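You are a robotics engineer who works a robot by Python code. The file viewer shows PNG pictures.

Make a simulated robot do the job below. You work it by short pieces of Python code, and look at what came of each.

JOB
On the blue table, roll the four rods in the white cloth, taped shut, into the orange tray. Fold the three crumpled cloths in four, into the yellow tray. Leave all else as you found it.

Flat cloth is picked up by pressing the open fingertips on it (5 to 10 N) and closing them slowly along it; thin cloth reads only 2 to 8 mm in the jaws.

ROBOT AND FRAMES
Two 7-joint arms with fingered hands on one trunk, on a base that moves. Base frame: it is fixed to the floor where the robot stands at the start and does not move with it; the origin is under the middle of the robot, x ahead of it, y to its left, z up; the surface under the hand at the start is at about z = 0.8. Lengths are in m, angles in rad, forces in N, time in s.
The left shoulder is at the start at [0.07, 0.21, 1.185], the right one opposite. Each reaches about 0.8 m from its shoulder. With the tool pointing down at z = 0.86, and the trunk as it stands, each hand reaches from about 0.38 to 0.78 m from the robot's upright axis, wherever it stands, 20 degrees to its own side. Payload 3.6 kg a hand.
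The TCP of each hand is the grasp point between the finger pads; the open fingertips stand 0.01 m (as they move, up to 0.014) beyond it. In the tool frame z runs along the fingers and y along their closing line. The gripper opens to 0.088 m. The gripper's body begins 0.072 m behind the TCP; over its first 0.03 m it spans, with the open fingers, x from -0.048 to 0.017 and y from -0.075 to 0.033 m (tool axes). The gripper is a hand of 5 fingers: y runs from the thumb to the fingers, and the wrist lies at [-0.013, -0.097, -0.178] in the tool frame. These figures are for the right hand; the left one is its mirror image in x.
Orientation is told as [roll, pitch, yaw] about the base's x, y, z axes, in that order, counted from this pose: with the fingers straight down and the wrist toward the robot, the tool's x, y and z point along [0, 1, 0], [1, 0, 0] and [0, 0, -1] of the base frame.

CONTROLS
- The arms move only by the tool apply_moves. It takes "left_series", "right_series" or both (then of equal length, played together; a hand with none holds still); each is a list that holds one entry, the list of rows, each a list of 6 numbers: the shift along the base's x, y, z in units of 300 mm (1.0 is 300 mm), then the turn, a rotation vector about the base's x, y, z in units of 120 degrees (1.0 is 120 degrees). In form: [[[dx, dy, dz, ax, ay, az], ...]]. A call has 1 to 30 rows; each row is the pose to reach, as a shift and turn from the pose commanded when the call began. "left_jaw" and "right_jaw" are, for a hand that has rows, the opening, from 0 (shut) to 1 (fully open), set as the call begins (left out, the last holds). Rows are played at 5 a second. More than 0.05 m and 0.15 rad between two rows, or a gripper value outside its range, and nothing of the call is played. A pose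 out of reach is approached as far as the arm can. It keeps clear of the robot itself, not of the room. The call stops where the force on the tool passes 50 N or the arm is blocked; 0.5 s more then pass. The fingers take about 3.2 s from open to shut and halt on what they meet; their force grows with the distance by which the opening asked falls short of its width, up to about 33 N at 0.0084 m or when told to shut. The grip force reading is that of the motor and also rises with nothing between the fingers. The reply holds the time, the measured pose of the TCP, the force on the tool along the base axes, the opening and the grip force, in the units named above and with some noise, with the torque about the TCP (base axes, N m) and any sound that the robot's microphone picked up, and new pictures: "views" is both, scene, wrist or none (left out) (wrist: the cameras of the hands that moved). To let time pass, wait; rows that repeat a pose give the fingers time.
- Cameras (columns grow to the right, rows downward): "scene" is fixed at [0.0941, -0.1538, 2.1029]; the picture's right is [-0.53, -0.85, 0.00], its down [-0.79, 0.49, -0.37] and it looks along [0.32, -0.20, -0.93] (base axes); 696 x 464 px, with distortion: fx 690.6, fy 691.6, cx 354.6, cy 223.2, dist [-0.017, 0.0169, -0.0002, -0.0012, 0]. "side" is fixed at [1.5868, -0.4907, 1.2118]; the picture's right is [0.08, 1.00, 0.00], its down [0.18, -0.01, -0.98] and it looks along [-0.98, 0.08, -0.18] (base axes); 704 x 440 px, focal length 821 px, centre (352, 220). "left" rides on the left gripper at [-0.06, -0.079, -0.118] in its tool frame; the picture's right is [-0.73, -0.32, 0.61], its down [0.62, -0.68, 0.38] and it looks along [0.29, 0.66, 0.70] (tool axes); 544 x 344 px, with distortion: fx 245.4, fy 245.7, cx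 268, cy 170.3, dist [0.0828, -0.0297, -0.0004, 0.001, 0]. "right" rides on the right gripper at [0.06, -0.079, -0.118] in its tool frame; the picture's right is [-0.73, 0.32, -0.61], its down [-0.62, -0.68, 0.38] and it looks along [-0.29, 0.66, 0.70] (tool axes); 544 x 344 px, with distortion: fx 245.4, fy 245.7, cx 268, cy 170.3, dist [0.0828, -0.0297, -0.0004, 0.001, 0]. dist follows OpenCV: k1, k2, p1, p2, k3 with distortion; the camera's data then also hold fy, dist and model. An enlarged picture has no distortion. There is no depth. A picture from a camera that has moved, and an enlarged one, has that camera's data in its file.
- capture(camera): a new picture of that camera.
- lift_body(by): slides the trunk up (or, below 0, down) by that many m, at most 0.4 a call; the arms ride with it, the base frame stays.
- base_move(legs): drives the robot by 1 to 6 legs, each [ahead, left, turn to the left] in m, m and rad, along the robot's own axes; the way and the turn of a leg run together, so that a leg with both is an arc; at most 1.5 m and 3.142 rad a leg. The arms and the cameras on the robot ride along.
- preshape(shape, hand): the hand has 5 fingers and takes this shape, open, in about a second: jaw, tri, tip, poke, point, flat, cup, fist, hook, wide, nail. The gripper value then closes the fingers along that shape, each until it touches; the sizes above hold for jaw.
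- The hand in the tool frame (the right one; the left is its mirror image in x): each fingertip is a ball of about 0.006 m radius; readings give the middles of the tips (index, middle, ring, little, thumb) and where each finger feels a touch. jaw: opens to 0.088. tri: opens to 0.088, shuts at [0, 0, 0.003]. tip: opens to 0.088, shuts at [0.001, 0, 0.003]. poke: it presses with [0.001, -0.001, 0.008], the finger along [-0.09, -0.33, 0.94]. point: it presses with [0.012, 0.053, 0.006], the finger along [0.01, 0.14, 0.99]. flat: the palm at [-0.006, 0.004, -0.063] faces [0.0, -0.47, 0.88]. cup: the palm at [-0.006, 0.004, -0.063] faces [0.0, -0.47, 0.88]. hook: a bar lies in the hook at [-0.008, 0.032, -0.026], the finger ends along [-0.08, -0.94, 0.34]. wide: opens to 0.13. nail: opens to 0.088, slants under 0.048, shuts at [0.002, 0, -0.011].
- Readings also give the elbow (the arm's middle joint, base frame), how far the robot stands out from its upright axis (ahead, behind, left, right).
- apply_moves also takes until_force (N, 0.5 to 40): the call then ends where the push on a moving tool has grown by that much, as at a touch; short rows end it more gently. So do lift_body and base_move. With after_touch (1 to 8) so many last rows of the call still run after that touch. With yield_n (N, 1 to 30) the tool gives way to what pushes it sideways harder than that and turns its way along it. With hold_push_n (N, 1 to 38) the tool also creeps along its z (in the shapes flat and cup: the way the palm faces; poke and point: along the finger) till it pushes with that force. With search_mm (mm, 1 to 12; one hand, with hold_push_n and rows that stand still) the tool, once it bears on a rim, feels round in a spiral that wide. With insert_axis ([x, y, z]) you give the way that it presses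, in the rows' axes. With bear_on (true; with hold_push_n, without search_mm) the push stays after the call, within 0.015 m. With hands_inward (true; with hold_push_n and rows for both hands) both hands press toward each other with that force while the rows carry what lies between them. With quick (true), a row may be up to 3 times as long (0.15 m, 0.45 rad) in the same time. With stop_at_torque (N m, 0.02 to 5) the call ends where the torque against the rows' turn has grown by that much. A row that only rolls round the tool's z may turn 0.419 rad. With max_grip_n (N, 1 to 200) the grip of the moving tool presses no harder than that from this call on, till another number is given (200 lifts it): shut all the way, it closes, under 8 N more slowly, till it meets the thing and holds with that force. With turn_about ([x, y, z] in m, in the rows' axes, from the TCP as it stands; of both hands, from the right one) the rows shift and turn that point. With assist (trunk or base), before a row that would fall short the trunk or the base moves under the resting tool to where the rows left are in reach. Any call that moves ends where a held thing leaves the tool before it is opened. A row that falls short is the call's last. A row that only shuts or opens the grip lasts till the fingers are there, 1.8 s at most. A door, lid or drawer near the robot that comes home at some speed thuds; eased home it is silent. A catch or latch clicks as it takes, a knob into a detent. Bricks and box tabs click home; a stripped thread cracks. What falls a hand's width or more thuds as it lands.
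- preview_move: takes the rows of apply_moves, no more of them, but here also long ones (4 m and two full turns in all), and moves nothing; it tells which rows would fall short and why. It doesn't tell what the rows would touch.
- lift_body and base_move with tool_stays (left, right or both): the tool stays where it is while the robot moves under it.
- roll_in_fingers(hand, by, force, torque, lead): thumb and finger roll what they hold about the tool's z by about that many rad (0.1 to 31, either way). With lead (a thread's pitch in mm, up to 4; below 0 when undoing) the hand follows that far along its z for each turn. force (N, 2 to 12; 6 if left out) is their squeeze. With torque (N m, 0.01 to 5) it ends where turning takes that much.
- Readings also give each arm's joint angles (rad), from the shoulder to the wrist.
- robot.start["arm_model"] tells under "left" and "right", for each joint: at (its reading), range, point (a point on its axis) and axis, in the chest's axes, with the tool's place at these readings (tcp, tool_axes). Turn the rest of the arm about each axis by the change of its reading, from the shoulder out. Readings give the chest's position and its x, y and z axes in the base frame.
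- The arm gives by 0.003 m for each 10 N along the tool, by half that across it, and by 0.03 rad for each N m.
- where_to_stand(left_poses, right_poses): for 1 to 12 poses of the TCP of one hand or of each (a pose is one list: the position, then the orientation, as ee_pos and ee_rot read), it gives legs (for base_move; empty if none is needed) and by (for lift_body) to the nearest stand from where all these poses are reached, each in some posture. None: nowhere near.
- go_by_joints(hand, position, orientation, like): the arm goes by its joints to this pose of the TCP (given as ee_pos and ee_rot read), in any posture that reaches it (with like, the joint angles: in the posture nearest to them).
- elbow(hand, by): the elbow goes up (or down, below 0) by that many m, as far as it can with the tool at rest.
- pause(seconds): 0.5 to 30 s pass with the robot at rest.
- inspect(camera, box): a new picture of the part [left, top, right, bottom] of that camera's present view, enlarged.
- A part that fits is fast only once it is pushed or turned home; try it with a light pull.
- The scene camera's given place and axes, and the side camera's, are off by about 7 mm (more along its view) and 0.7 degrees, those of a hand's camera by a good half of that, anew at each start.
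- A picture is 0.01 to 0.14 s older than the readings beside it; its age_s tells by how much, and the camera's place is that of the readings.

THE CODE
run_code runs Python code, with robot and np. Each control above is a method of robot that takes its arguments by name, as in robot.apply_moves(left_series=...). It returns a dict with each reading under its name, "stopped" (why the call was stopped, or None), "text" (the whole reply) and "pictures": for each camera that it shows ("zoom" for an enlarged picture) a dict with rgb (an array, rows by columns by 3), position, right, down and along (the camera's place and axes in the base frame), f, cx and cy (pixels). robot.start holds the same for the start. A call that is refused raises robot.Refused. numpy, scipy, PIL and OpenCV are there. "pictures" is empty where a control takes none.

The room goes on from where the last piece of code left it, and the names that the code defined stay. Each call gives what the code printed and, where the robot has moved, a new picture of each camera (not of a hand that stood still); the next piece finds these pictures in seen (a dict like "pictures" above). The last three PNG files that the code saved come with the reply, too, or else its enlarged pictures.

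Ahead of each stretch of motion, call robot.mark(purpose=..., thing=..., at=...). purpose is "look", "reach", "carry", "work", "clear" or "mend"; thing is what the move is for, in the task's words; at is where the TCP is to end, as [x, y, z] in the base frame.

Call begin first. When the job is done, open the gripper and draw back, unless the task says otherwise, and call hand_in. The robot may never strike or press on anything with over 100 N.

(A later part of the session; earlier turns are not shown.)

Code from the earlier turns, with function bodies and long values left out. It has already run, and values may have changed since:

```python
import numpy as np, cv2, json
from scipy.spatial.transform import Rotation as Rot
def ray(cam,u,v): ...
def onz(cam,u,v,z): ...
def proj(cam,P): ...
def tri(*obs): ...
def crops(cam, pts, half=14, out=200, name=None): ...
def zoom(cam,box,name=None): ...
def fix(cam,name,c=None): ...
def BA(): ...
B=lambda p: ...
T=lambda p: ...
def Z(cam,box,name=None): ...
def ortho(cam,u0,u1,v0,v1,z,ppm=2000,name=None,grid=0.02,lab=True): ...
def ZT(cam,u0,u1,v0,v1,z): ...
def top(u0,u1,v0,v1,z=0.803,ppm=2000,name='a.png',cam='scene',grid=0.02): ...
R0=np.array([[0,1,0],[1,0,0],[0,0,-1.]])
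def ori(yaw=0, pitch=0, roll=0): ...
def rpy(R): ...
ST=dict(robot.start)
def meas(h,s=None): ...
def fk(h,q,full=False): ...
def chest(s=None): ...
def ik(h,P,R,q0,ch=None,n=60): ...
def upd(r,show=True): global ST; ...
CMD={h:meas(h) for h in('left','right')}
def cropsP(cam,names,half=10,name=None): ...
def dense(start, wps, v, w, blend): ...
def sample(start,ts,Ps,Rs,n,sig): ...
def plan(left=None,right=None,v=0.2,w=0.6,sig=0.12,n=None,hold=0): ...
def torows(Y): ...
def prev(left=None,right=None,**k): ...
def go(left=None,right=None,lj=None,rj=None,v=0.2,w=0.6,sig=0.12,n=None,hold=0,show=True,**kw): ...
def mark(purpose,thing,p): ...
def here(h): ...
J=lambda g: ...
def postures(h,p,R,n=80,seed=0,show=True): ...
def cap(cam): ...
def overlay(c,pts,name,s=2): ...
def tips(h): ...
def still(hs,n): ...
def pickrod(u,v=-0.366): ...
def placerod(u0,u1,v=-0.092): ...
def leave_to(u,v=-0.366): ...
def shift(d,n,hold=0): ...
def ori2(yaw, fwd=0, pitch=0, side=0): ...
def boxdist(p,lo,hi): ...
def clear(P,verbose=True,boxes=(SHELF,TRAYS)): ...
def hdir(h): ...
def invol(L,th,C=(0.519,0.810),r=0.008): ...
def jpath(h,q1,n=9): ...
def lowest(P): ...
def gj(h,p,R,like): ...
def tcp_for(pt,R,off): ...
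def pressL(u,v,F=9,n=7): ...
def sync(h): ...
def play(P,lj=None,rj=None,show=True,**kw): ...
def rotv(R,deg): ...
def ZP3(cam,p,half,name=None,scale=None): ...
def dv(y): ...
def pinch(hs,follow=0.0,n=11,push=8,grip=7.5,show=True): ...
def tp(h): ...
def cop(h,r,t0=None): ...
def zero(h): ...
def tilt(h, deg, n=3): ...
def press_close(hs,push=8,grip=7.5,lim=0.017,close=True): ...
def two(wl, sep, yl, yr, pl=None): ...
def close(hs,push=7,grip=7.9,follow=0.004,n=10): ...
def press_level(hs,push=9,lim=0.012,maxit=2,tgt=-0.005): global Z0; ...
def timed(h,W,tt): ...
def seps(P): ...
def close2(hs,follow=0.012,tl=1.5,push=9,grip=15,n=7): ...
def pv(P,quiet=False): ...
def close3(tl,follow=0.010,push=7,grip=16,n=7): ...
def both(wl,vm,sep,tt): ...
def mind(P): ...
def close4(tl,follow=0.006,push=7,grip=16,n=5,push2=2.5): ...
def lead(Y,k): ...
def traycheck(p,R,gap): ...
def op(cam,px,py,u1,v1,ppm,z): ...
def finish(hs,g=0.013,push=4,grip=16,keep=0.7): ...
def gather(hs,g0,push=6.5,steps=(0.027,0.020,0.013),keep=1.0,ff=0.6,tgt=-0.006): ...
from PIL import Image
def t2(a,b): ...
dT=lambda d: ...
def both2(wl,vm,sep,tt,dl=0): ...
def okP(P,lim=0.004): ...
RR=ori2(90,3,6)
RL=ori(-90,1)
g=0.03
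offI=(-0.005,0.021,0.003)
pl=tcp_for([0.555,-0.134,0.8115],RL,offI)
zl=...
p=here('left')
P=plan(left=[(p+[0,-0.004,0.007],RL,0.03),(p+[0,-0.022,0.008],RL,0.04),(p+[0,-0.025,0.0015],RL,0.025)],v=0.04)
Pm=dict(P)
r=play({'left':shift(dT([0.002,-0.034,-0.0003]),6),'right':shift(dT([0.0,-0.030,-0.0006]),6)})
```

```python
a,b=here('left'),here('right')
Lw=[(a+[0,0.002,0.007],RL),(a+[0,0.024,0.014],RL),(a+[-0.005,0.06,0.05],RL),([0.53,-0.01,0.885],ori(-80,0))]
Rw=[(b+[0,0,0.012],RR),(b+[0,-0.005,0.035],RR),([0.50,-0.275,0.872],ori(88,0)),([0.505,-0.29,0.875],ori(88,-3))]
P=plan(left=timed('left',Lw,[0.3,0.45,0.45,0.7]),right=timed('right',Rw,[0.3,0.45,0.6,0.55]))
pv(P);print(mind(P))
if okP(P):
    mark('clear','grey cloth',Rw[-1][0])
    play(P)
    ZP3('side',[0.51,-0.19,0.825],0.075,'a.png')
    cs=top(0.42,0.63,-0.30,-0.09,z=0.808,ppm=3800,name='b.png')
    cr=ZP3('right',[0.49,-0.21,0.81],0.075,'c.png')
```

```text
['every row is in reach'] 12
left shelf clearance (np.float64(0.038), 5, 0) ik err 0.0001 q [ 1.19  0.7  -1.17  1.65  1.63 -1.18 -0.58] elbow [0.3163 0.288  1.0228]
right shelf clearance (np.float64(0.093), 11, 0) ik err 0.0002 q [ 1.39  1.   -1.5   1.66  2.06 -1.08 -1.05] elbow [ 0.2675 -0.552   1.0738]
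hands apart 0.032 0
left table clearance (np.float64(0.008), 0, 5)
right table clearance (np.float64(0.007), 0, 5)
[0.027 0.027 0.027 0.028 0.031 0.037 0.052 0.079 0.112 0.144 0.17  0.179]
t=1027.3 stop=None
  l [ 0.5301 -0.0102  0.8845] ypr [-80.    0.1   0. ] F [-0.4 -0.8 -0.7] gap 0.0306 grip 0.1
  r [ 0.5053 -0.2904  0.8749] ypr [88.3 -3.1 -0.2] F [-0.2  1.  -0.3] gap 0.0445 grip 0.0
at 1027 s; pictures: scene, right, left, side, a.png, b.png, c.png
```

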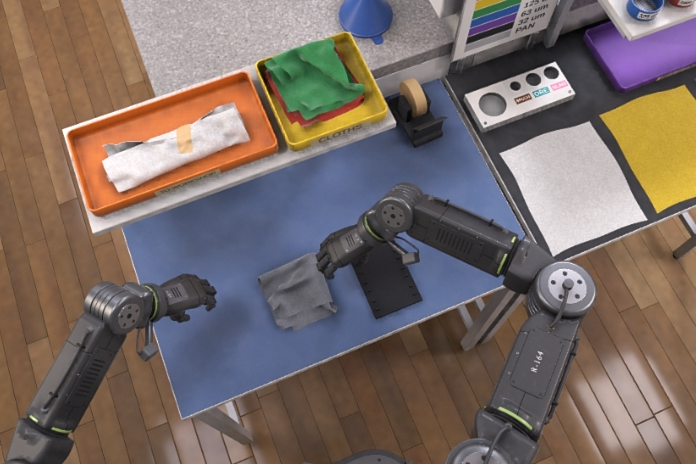

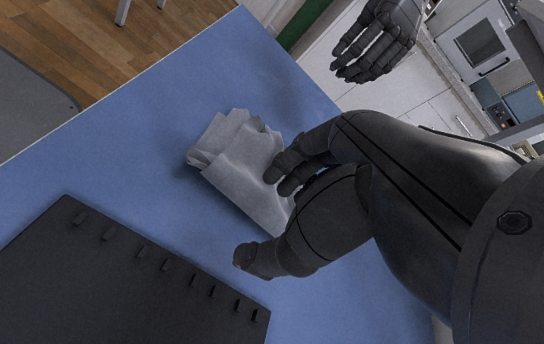

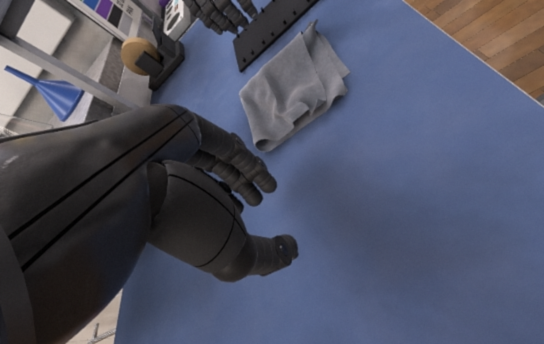

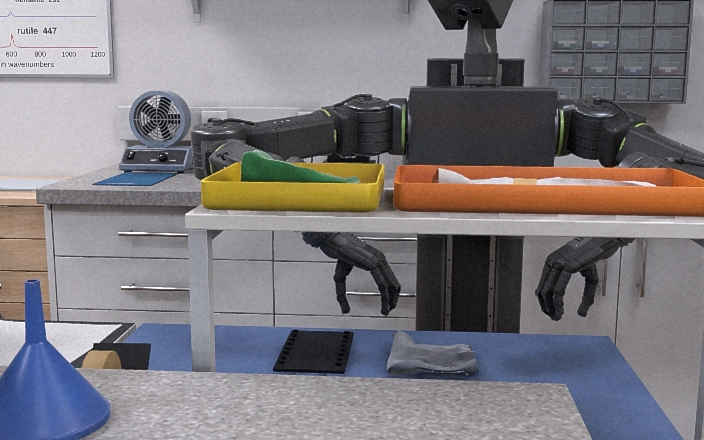

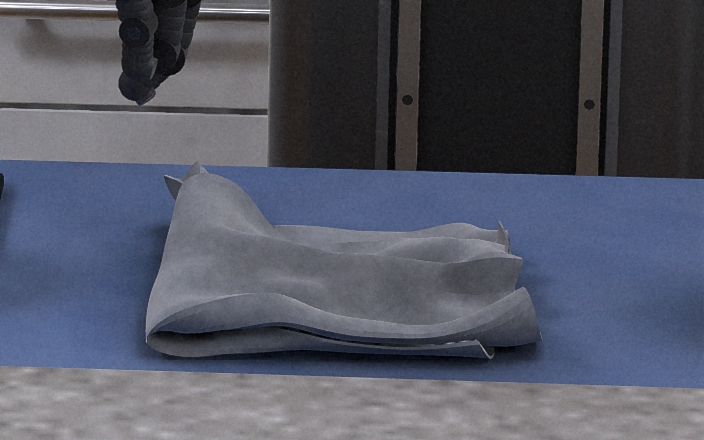

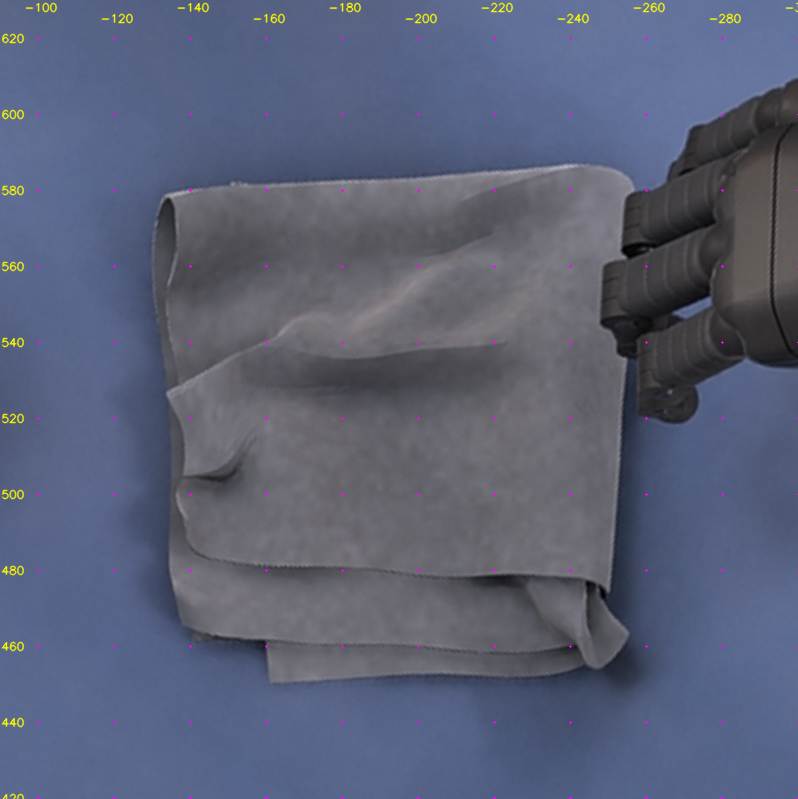

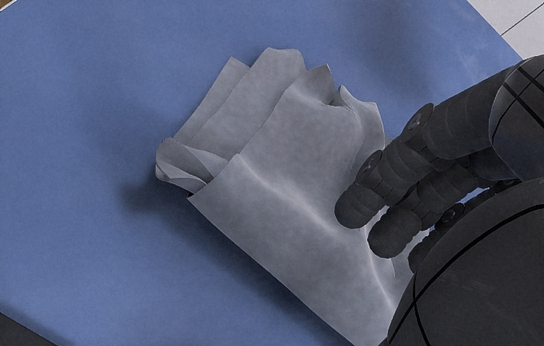

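```python
R=ori(89,-5)
P=plan(right=[([0.513,-0.255,0.85],R),([0.514,-0.244,0.826],R,0.06),([0.514,-0.2435,0.8125],R,0.035)],v=0.12)
if okP(P):
    mark('reach','grey cloth',[0.514,-0.2435,0.811])
    play(P,rj=J(0.037))
    z0=zero('right')
    r=play(still(['right'],4),hold_push_n=3)
    print(tp('right'),cop('right',r,z0),r.get('right_touch'))
    ZP3('side',[0.52,-0.21,0.83],0.06,'a.png')
    ZP3('right',[0.51,-0.24,0.81],0.05,'b.png')
```

```text
t=1029.3 stop=None
  l [ 0.5299 -0.01    0.8848] ypr [-80.    0.2   0. ] F [-0.6 -0.6 -0.9] gap 0.0306 grip 0.1
  r [ 0.5142 -0.2431  0.8125] ypr [89.2 -5.1 -0.3] F [-0.1  0.5  0.2] gap 0.0371 grip 0.0
t=1030.3 stop=None
  l [ 0.5296 -0.0099  0.8849] ypr [-80.    0.2   0. ] F [-0.8 -0.6 -0.7] gap 0.0306 grip 0.1
  r [ 0.5142 -0.2429  0.8127] ypr [89.2 -4.9 -0.3] F [-0.8  0.2  5.1] gap 0.0360 grip 0.1
   ['right_touch: [-, -, -, -, [0.0031, -0.0282, 0.0108]]']
[[ 0.5088 -0.2185  0.8116]
 [ 0.5237 -0.2182  0.812 ]
 [ 0.5366 -0.2178  0.8146]
 [ 0.5503 -0.2192  0.825 ]
 [ 0.5141 -0.2678  0.8072]] (array([-0.0048, -0.0286]), array([ 0.7,  0.1, -4.9]), array([ 0.14 , -0.017,  0.028])) [None, None, None, None, [0.0031, -0.0282, 0.0108]]
at 1030 s; pictures: scene, right, side, a.png, b.png
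```

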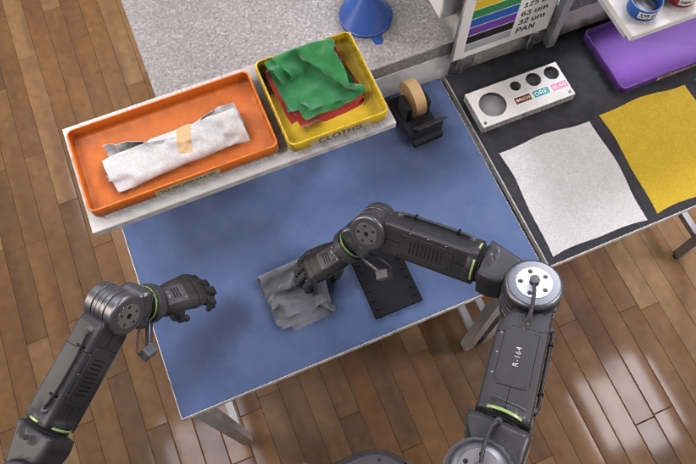

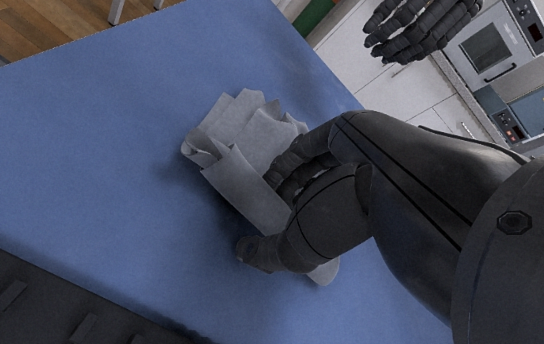

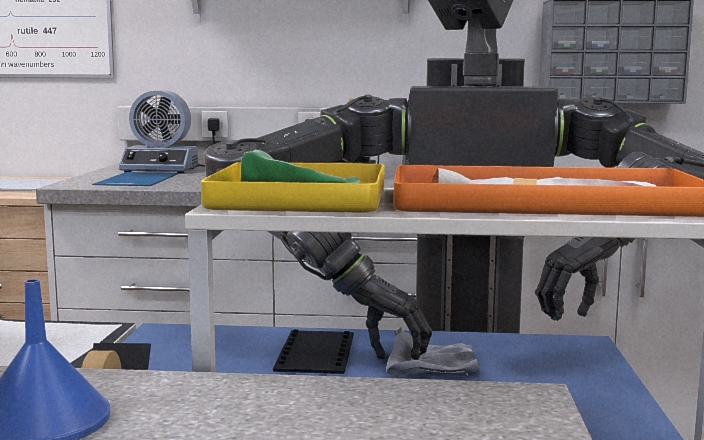

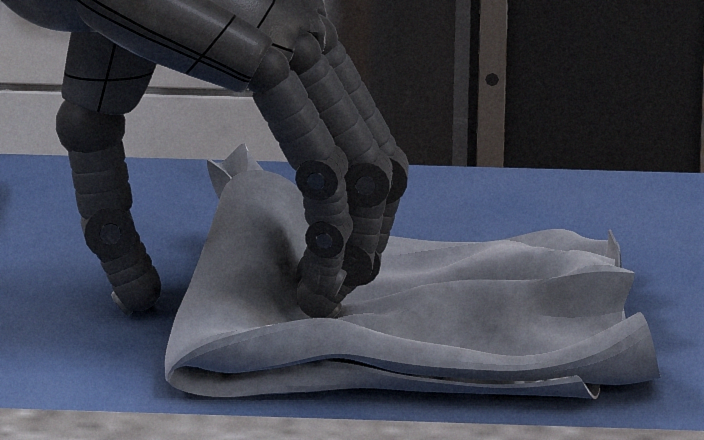

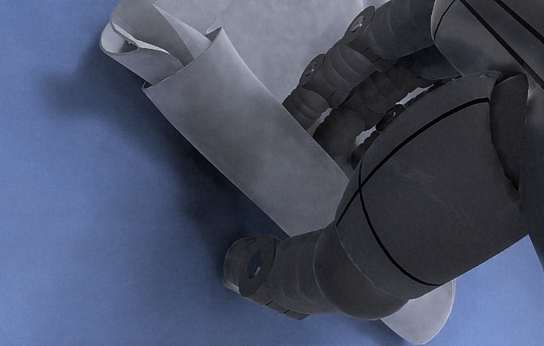

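```python
mark('reach','grey cloth',[0.514,-0.224,0.812])
Y=shift(hdir('right')*0.019,7,2);Y[:,3:]=tilt('right',-2,9)[:,3:]
r=play({'right':Y},rj=0,hold_push_n=2,max_grip_n=6)
print(tp('right'),r['right_fingertips'])
if r['right_finger_gap']>0.008:
    r=play(still(['right'],3),rj=0,hold_push_n=2,max_grip_n=6);print(r['right_fingertips'])
ZP3('side',[0.52,-0.21,0.83],0.06,'a.png')
ZP3('right',[0.51,-0.225,0.81],0.06,'b.png')
```

```text
t=1032.5 stop=None
  l [ 0.5298 -0.0103  0.8848] ypr [-80.    0.2   0. ] F [-0.9 -0.1 -0.3] gap 0.0306 grip 0.0
  r [ 0.5149 -0.2246  0.8128] ypr [89.2 -3.3 -0.2] F [ 0.1 -2.2  3. ] gap 0.0000 grip 5.5
[[ 0.5104 -0.2206  0.809 ]
 [ 0.5236 -0.2215  0.8092]
 [ 0.538  -0.2262  0.8111]
 [ 0.5511 -0.2256  0.8229]
 [ 0.5155 -0.2341  0.8081]] [[0.0046, 0.0037, 0.004], [-0.0086, 0.003, 0.0038], [-0.0231, -0.0014, 0.0017], [-0.0362, 0.0001, -0.01], [-0.0007, -0.0098, 0.0041]]
at 1032 s; pictures: scene, right, side, a.png, b.png
```

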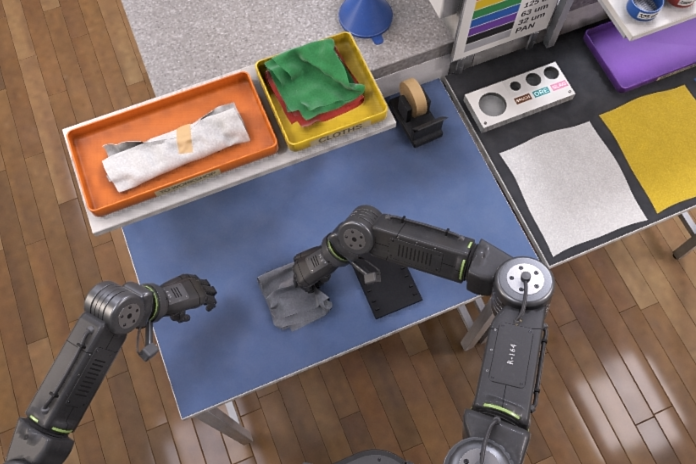

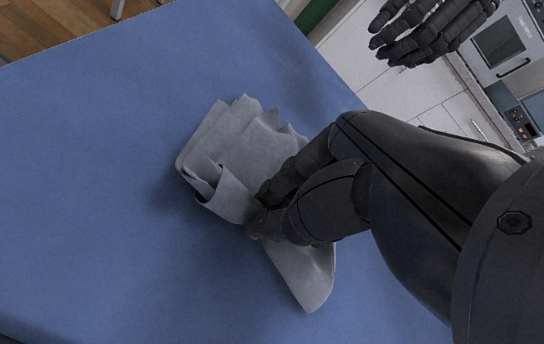

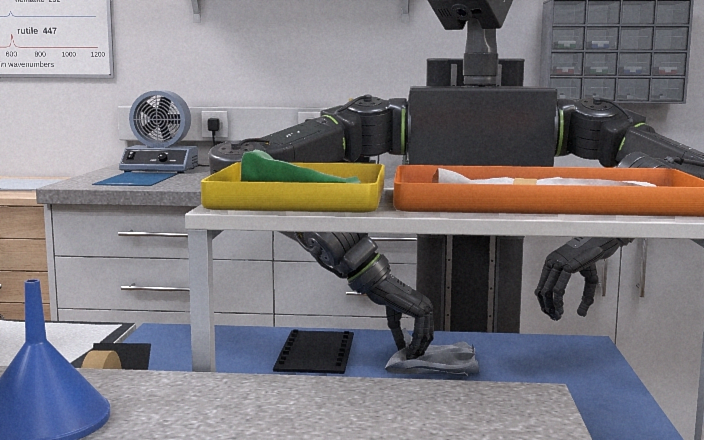

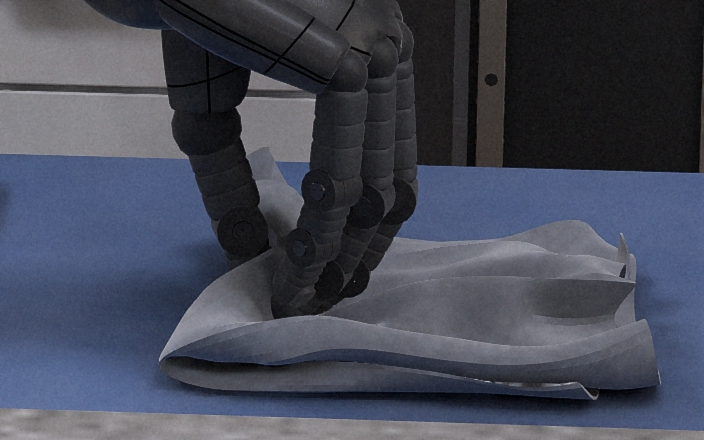

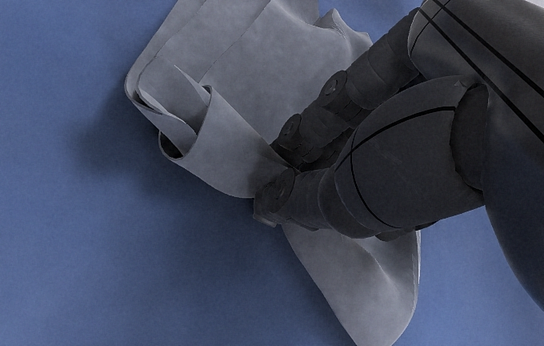

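```python
P=plan(right=[([0.515,-0.221,0.84],ori(89,-4),0.07),([0.515,-0.20,0.885],ori(87,-5),0.09),([0.515,-0.185,0.945],ori(84,-6),0.1)],v=0.09)
if okP(P):
    mark('carry','grey cloth',[0.515,-0.185,0.945])
    play(P)
    print(ST['right_fingertips'])
    ZP3('side',[0.52,-0.18,0.885],0.09,'a.png')
    ZP3('right',[0.51,-0.185,0.90],0.08,'b.png')
    ZP3('left',[0.515,-0.18,0.885],0.09,'c.png')
```

```text
t=1034.8 stop=None
  l [ 0.5299 -0.0099  0.8848] ypr [-80.    0.2   0. ] F [-0.9 -0.  -0.3] gap 0.0306 grip 0.0
  r [ 0.5148 -0.1847  0.9458] ypr [84.5 -6.  -0.1] F [-0.1  0.8 -0.7] gap 0.0000 grip 6.1
[[0.0046, 0.0037, 0.004], [-0.0086, 0.003, 0.0038], [-0.0231, -0.0014, 0.0017], [-0.0362, 0.0001, -0.01], [0.0001, -0.0097, 0.0031]]
at 1036 s; pictures: scene, right, side, a.png, b.png, c.png
```

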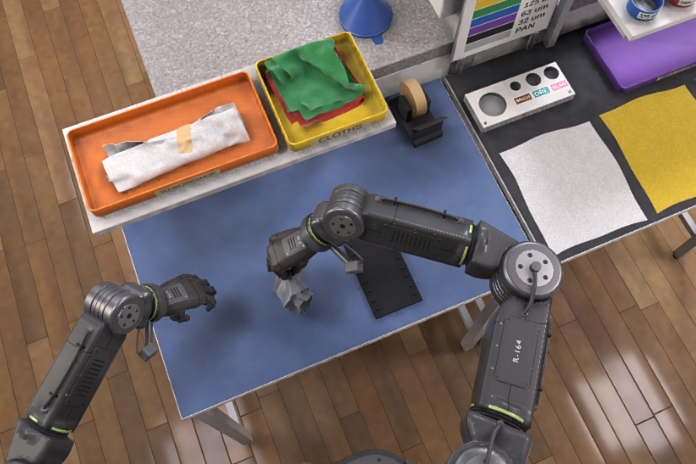

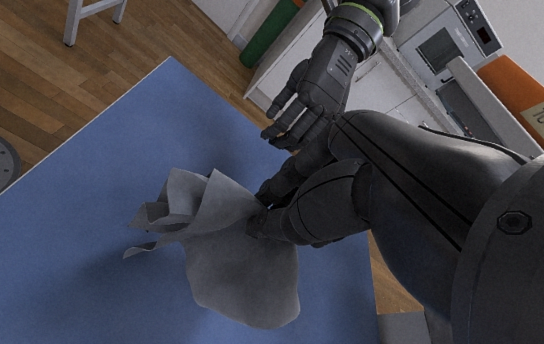

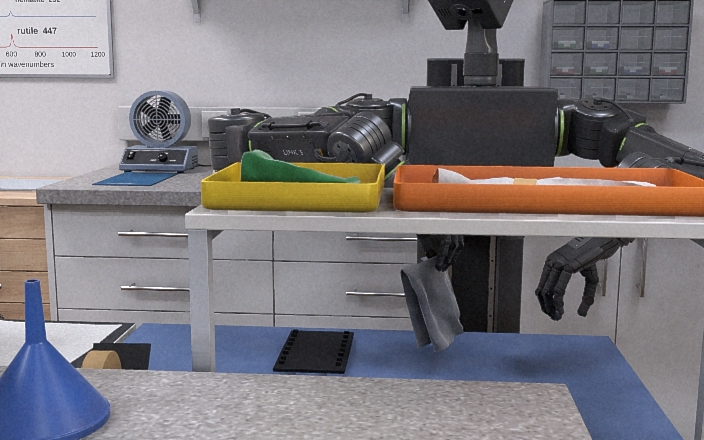

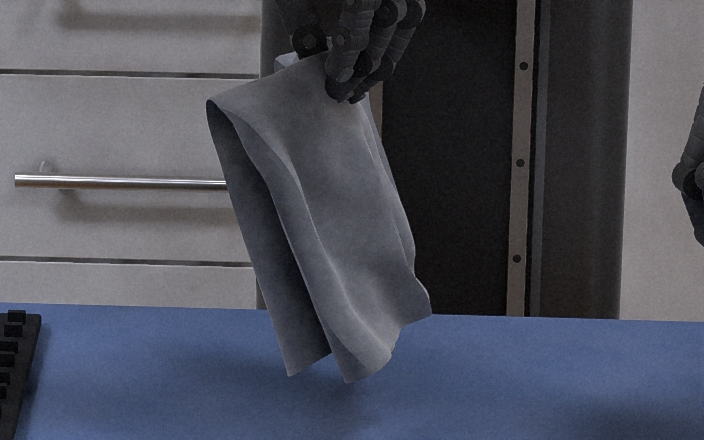

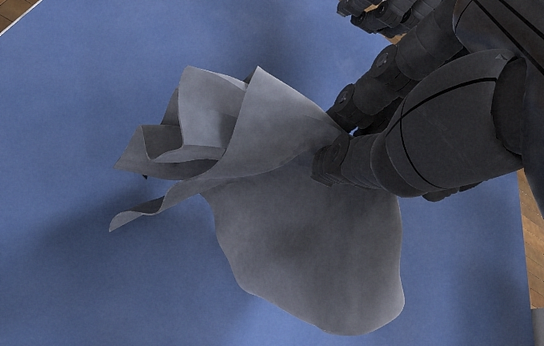

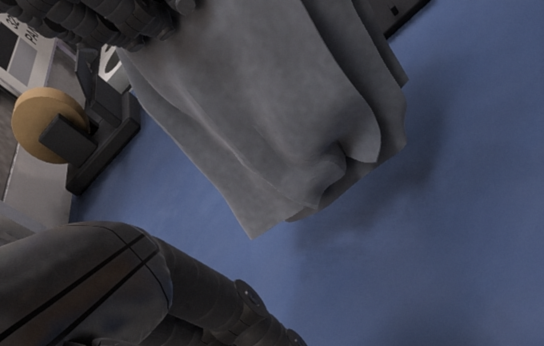

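```python
P=plan(right=[([0.52,-0.22,1.07],ori(60,-9)),([0.545,-0.32,1.185],ori(20,-15)),([0.595,-0.346,1.205],ori(2,-18))],v=0.13,w=0.5)
pv(P)
if okP(P):
    mark('carry','grey cloth',[0.595,-0.346,1.205])
    play(P)
    ZP3('side',[0.62,-0.35,1.16],0.10,'a.png')
    ZP3('right',[0.61,-0.35,1.15],0.09,'b.png')
    top(0.66,0.88,-0.46,-0.24,z=1.095,ppm=3500,name='c.png')
```

```text
['every row is in reach'] 18
right shelf clearance (np.float64(0.083), 5, 5) ik err 0.0001 q [ 2.11  0.94 -1.52  1.68  1.3  -1.29  0.75] elbow [ 0.255  -0.5397  1.2126]
right table clearance (np.float64(0.15), 0, 5)
t=1041.2 stop=None
  l [ 0.53   -0.0101  0.8846] ypr [-80.    0.2   0. ] F [-1.  -0.1 -0.5] gap 0.0306 grip 0.0
  r [ 0.5953 -0.3458  1.2057] ypr [  2.2 -18.   -0.1] F [-1.5  0.8 -0.4] gap 0.0000 grip 6.2
at 1042 s; pictures: scene, right, side, a.png, b.png, c.png
```

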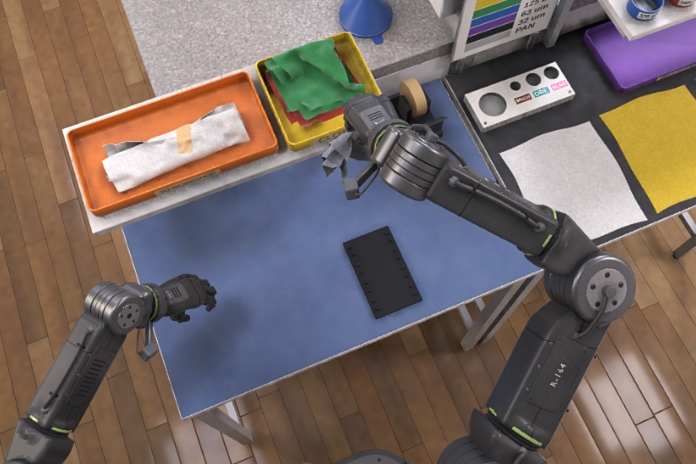

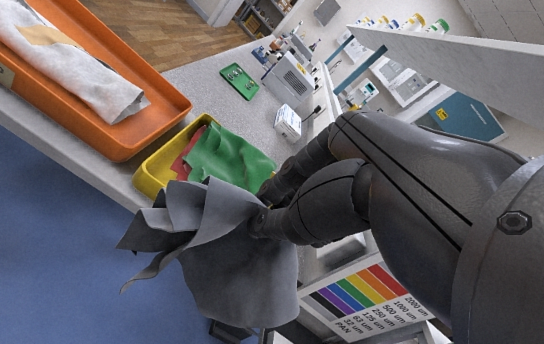

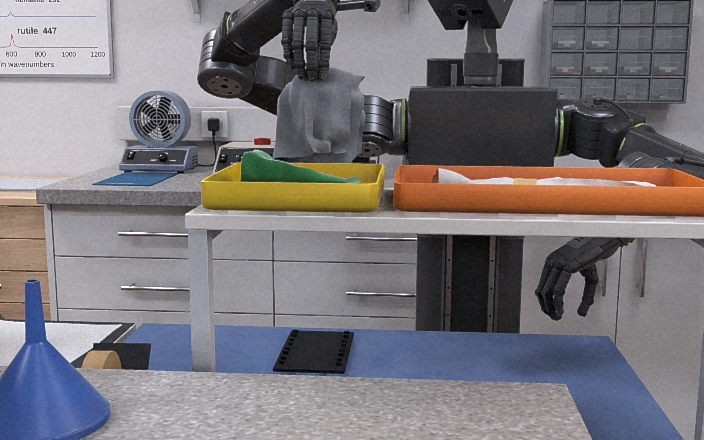

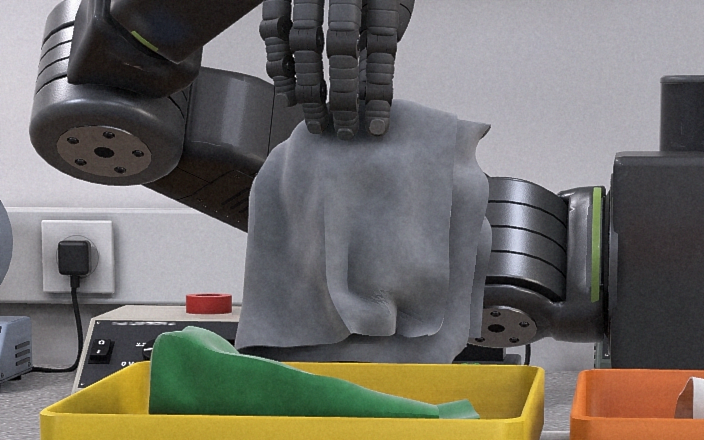

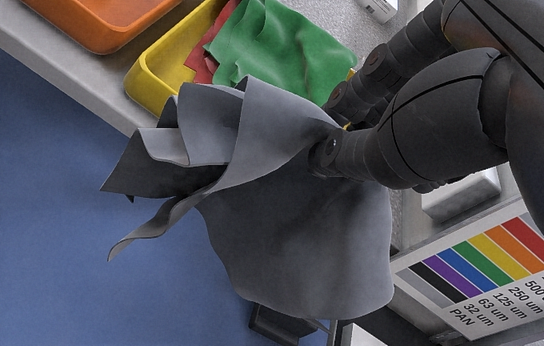

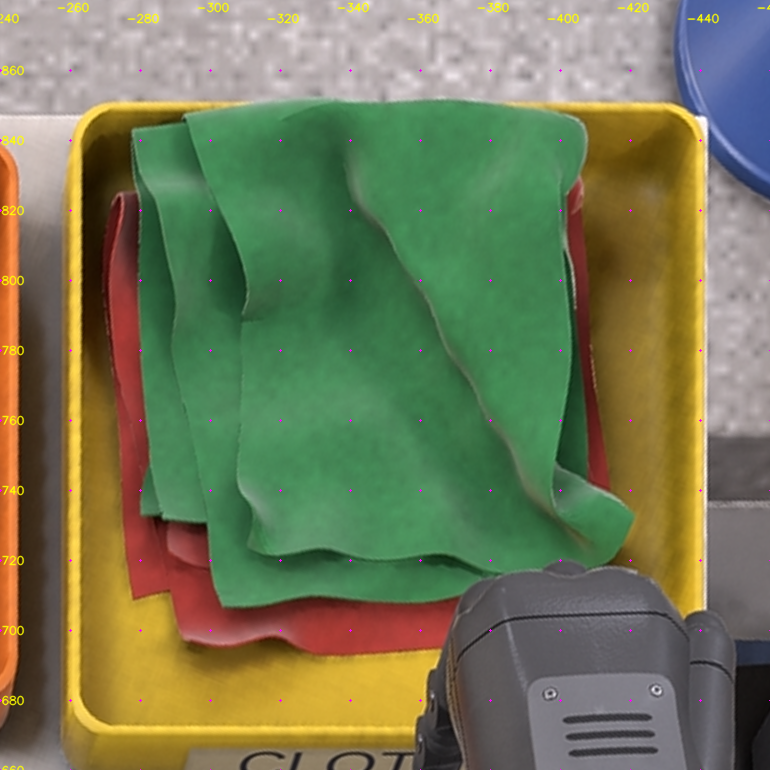

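```python
print(here('right'))
print(tp('right'))
```

```text
[ 0.595 -0.346  1.205]
[[ 0.5999 -0.3411  1.203 ]
 [ 0.5996 -0.3543  1.203 ]
 [ 0.5954 -0.369   1.2037]
 [ 0.5937 -0.3821  1.2153]
 [ 0.587  -0.3461  1.1998]]
at 1042 s; pictures: none, as the robot has not moved
```

```python
c=ZP3('side',[0.66,-0.346,1.13],0.12,'a.png')
c=top(0.5,0.88,-0.50,-0.20,z=1.10,ppm=2200,name='b.png')
Image.fromarray(cap('right')['rgb']).resize((1088,688)).save('c.png')
```

```text
at 1042 s; pictures: a.png, b.png, c.png
```

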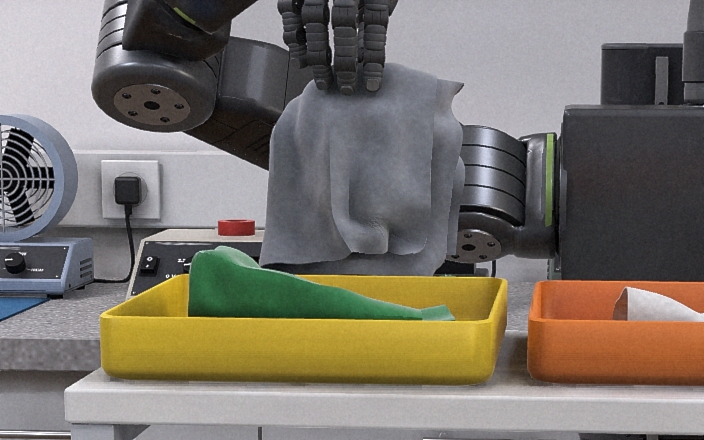

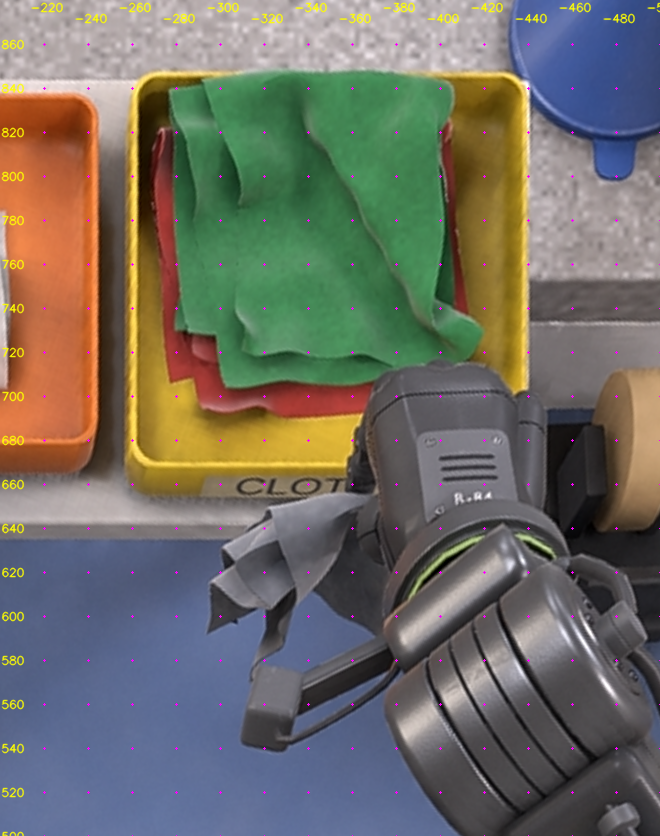

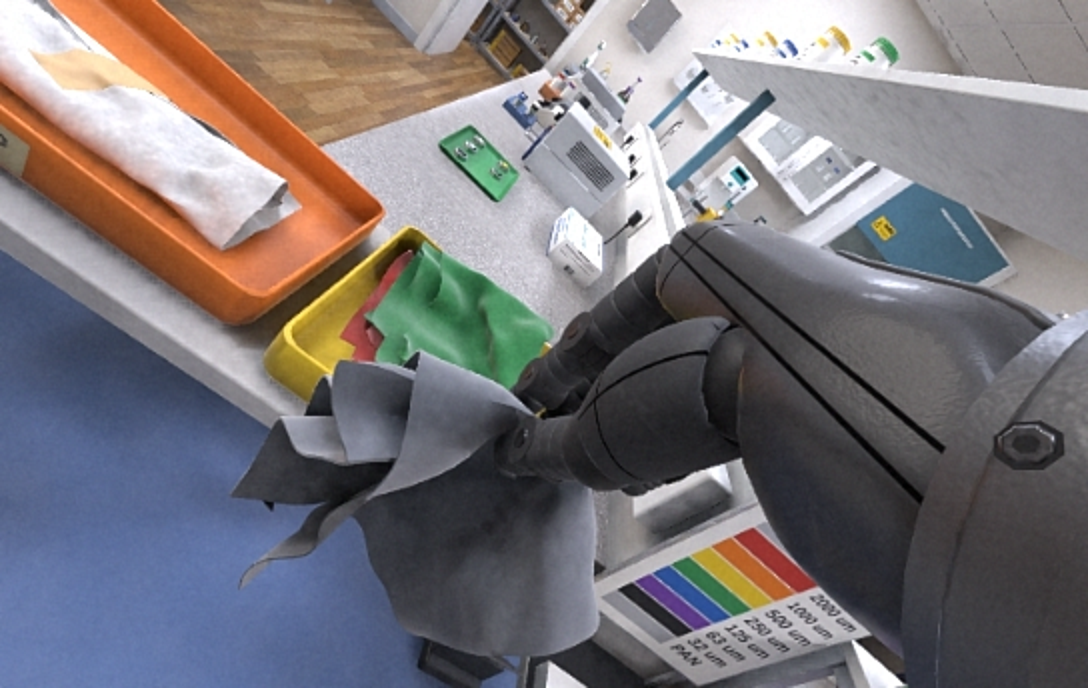

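```python
R=ori(0,-18);vv=-0.346;s=0.085
P=plan(right=[([0.607,vv,1.19],R,s),([0.66,vv,1.168],R,s),([0.71,vv,1.153],R,s),([0.76,vv,1.138],R,s),([0.783,vv,1.128],R,0.06)])
print(len(P['right']))
r=robot.preview_move(right_series=torows(P['right']));print(r['text'][:200])
traycheck([0.783,vv,1.128],R,0.004)
if 'every row is in reach' in r['text']:
    mark('carry','grey cloth into the yellow tray',[0.783,vv,1.128])
    play(P)
    c=ZP3('side',[0.76,-0.346,1.11],0.09,'a.png')
    c=top(0.62,0.88,-0.46,-0.22,z=1.11,ppm=3000,name='b.png')
    Image.fromarray(cap('right')['rgb']).resize((1088,688)).save('c.png')
```

```text
15
every row is in reach
right fingertips at the last pose, as now bent (base frame): [[0.722, -0.464, 1.126], [0.719, -0.477, 1.126], [0.712, -0.49, 1.127], [0.708, -0.503, 1.138], [0.709, -0.467, 1.122
[('cam', 0.095), ('arm', 0.112), ('th1', 0.071), ('th2', 0.088), ('ix1', 0.064), ('ix2', 0.09), ('palm', 0.106), ('body', 0.1)]
t=1045.7 stop=None
  l [ 0.5299 -0.0097  0.8847] ypr [-80.    0.2   0. ] F [-1.2 -0.2 -0.4] gap 0.0306 grip 0.1
  r [ 0.7833 -0.3459  1.1283] ypr [  0.2 -18.   -0.3] F [-1.1  0.5  0.3] gap 0.0000 grip 6.0
at 1046 s; pictures: scene, right, side, a.png, b.png, c.png
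```

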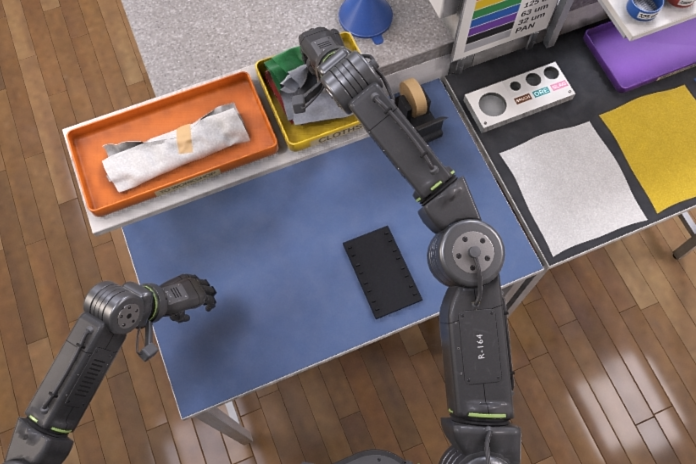

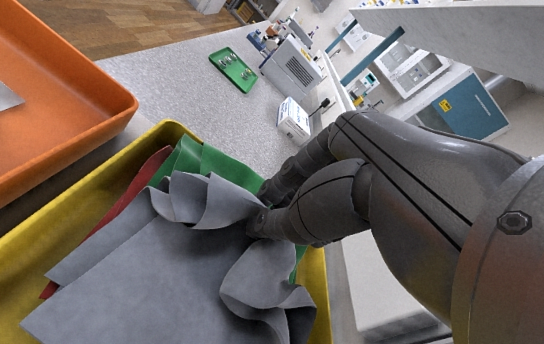

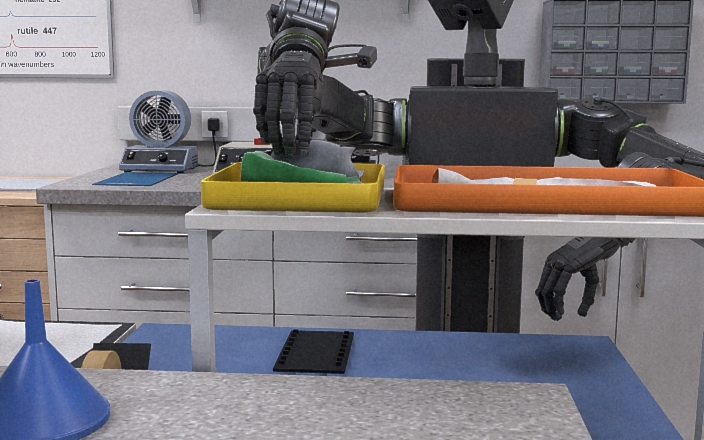

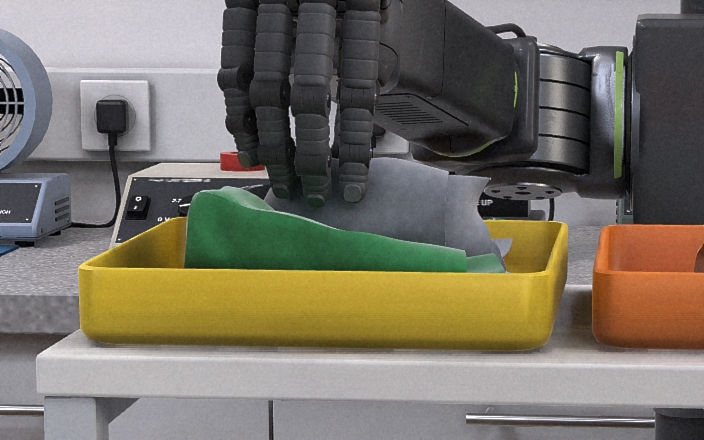

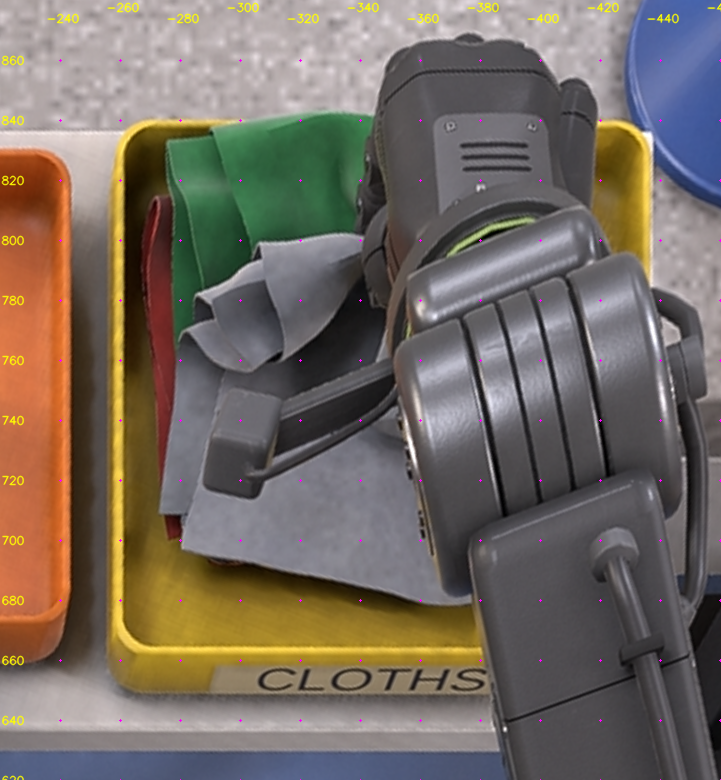

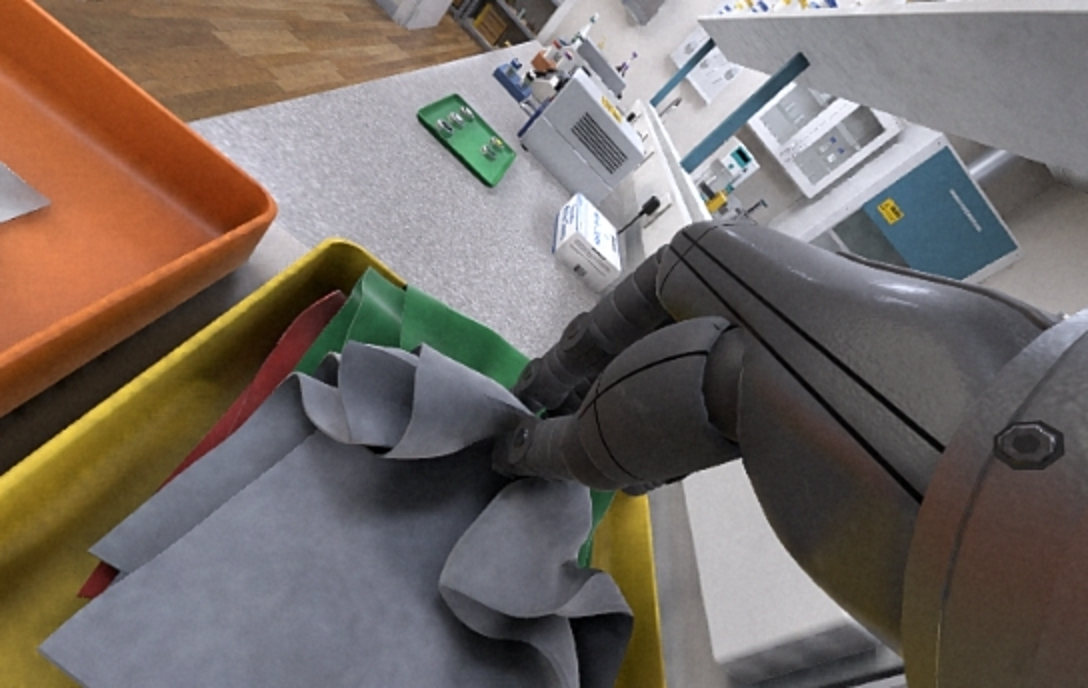

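```python
c=Z('right',[100,130,380,344]);Image.fromarray(c['rgb']).save('a.png')
c=ZP3('side',[0.77,-0.36,1.125],0.05,'b.png')
print([l for l in ST['text'].split('\n') if not l.startswith(('left_','right_'))])
def pose(p,R):
    e=Rot.from_matrix(R@R0.T).as_euler('xyz');return [float(x) for x in list(B(p))+list(e)]
print(pose(here('right'),CMD['right'][1]),ST['right_ee_pos'],ST['right_ee_rot'])
for pit in (0,15,30,45):
    w=robot.where_to_stand(right_poses=[pose([0.783,-0.346,1.128],ori(0,-18)),pose([0.80,-0.346,1.125],ori(0,pit))])
    print(pit,w.get('legs'),w.get('by'),w['text'][:300])
```

```text
['clock: 1045.7', "right joints allow a turn about the tool's z of: [0.698, -0.349]", 'trunk travel left (down, up): [-0.642, 0.298]', 'robot x, y, heading: [-0.012, -0.1046, -0.16]', 'stands out: [0.8, 0.27, 0.47, 0.37]', 'chest position: [-0.0047, -0.1025, 1.1055]', 'chest axes: [[0.987, -0.161, -0.0037], [0.161, 0.987, 0.0], [0.0036, -0.0006, 1.0]]']
[0.7167086635072328, -0.46811717726833796, 1.128, 4.163336342344337e-17, -0.3141592653589793, -0.16249602825950876] [0.717, -0.4681, 1.1283] [-0.005, -0.314, -0.159]
0 [[0.15, -0.075, 0.0]] 0.1 legs: [[0.15, -0.075, 0.0]]
by: 0.1
15 [[0.225, -0.15, 0.0]] 0.1 legs: [[0.225, -0.15, 0.0]]
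by: 0.1
30 [[0.3, -0.15, 0.0]] 0.1 legs: [[0.3, -0.15, 0.0]]
by: 0.1
45 [[0.375, -0.225, 0.0]] 0.1 legs: [[0.375, -0.225, 0.0]]
by: 0.1
at 1046 s; pictures: scene, side, a.png, b.png
```

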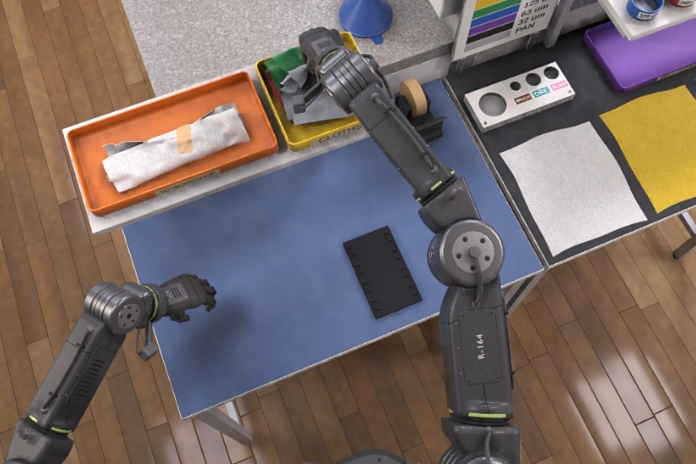

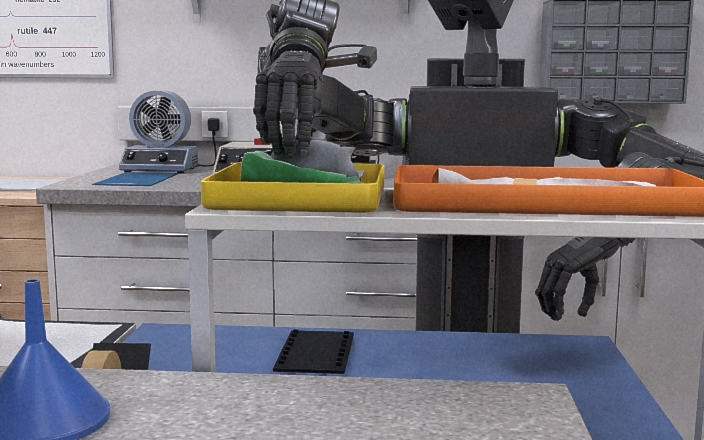

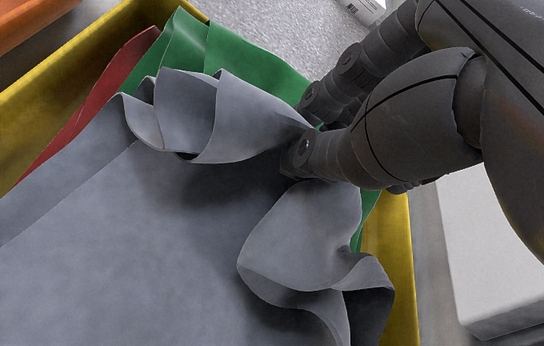

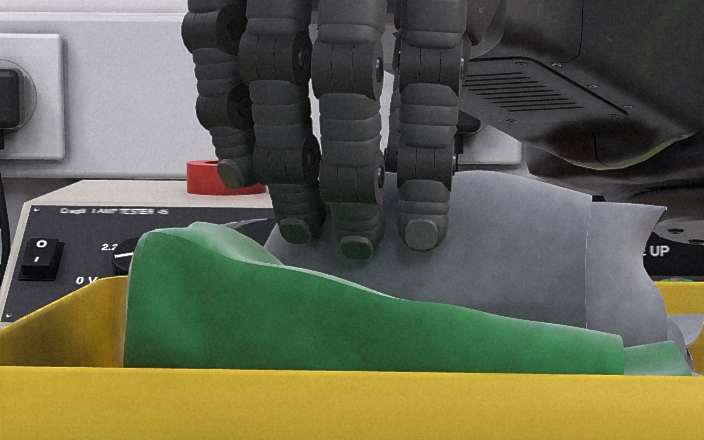

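```python
def thumb_off(gap): return np.array([0,-(gap/2+0.006),0.002])
vv=-0.346
P=plan(right=[([0.788,vv,1.121],ori(0,-18),0.03)])
ok='every row is in reach' in robot.preview_move(right_series=torows(P['right']))['text'];print(ok,len(P['right']))
if ok:
    mark('carry','grey cloth into the yellow tray',[0.788,vv,1.121])
    play(P)
    W=[]
    for g,pt,pit in [(0.008,[0.783,vv,1.117],-20),(0.028,[0.794,vv,1.118],-30),(0.05,[0.808,vv,1.121],-38)]:
        R=ori(0,pit);p=tcp_for(pt,R,thumb_off(g));W.append((p,R,0.028));print(p);traycheck(p,R,g)
    P=plan(right=W);print(len(P['right']))
    r=robot.preview_move(right_series=torows(P['right']));print(r['text'][:60])
    if 'every row is in reach' in r['text']:
        mark('work','grey cloth: lay its fold flat',W[-1][0])
        play(P,rj=J(0.05))
    c=ZP3('side',[0.76,-0.346,1.11],0.07,'a.png')
    c=top(0.62,0.88,-0.46,-0.22,z=1.11,ppm=3000,name='b.png')
    Image.fromarray(cap('right')['rgb']).resize((1088,688)).save('c.png')
```

```text
True 4
t=1046.9 stop=None
  l [ 0.53   -0.0098  0.8847] ypr [-80.    0.2   0. ] F [-1.1 -0.1 -0.5] gap 0.0306 grip 0.1
  r [ 0.7878 -0.3455  1.1218] ypr [  0.2 -18.   -0.2] F [-0.5  0.2  0.3] gap 0.0000 grip 5.9
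[ 0.7917 -0.346   1.1223]
[('cam', 0.085), ('arm', 0.103), ('th1', 0.064), ('th2', 0.084), ('ix1', 0.054), ('ix2', 0.082), ('palm', 0.099), ('body', 0.094)]
[ 0.8103 -0.346   1.1297]
[('cam', 0.072), ('arm', 0.091), ('th1', 0.062), ('th2', 0.081), ('ix1', 0.058), ('ix2', 0.086), ('palm', 0.097), ('body', 0.089)]
[ 0.8312 -0.346   1.1417]
[('cam', 0.067), ('arm', 0.087), ('th1', 0.06), ('th2', 0.081), ('ix1', 0.077), ('ix2', 0.096), ('palm', 0.095), ('body', 0.093)]
11
every row is in reach
right fingertips at the last pose, as 
t=1049.5 stop=None
  l [ 0.53   -0.0098  0.8847] ypr [-80.    0.2   0. ] F [-1.1  0.  -0.6] gap 0.0306 grip 0.1
  r [ 0.8313 -0.3462  1.1418] ypr [  0.2 -37.9  -0.3] F [-1.   0.8  0.1] gap 0.0491 grip 0.2
at 1049 s; pictures: scene, right, side, a.png, b.png, c.png
```

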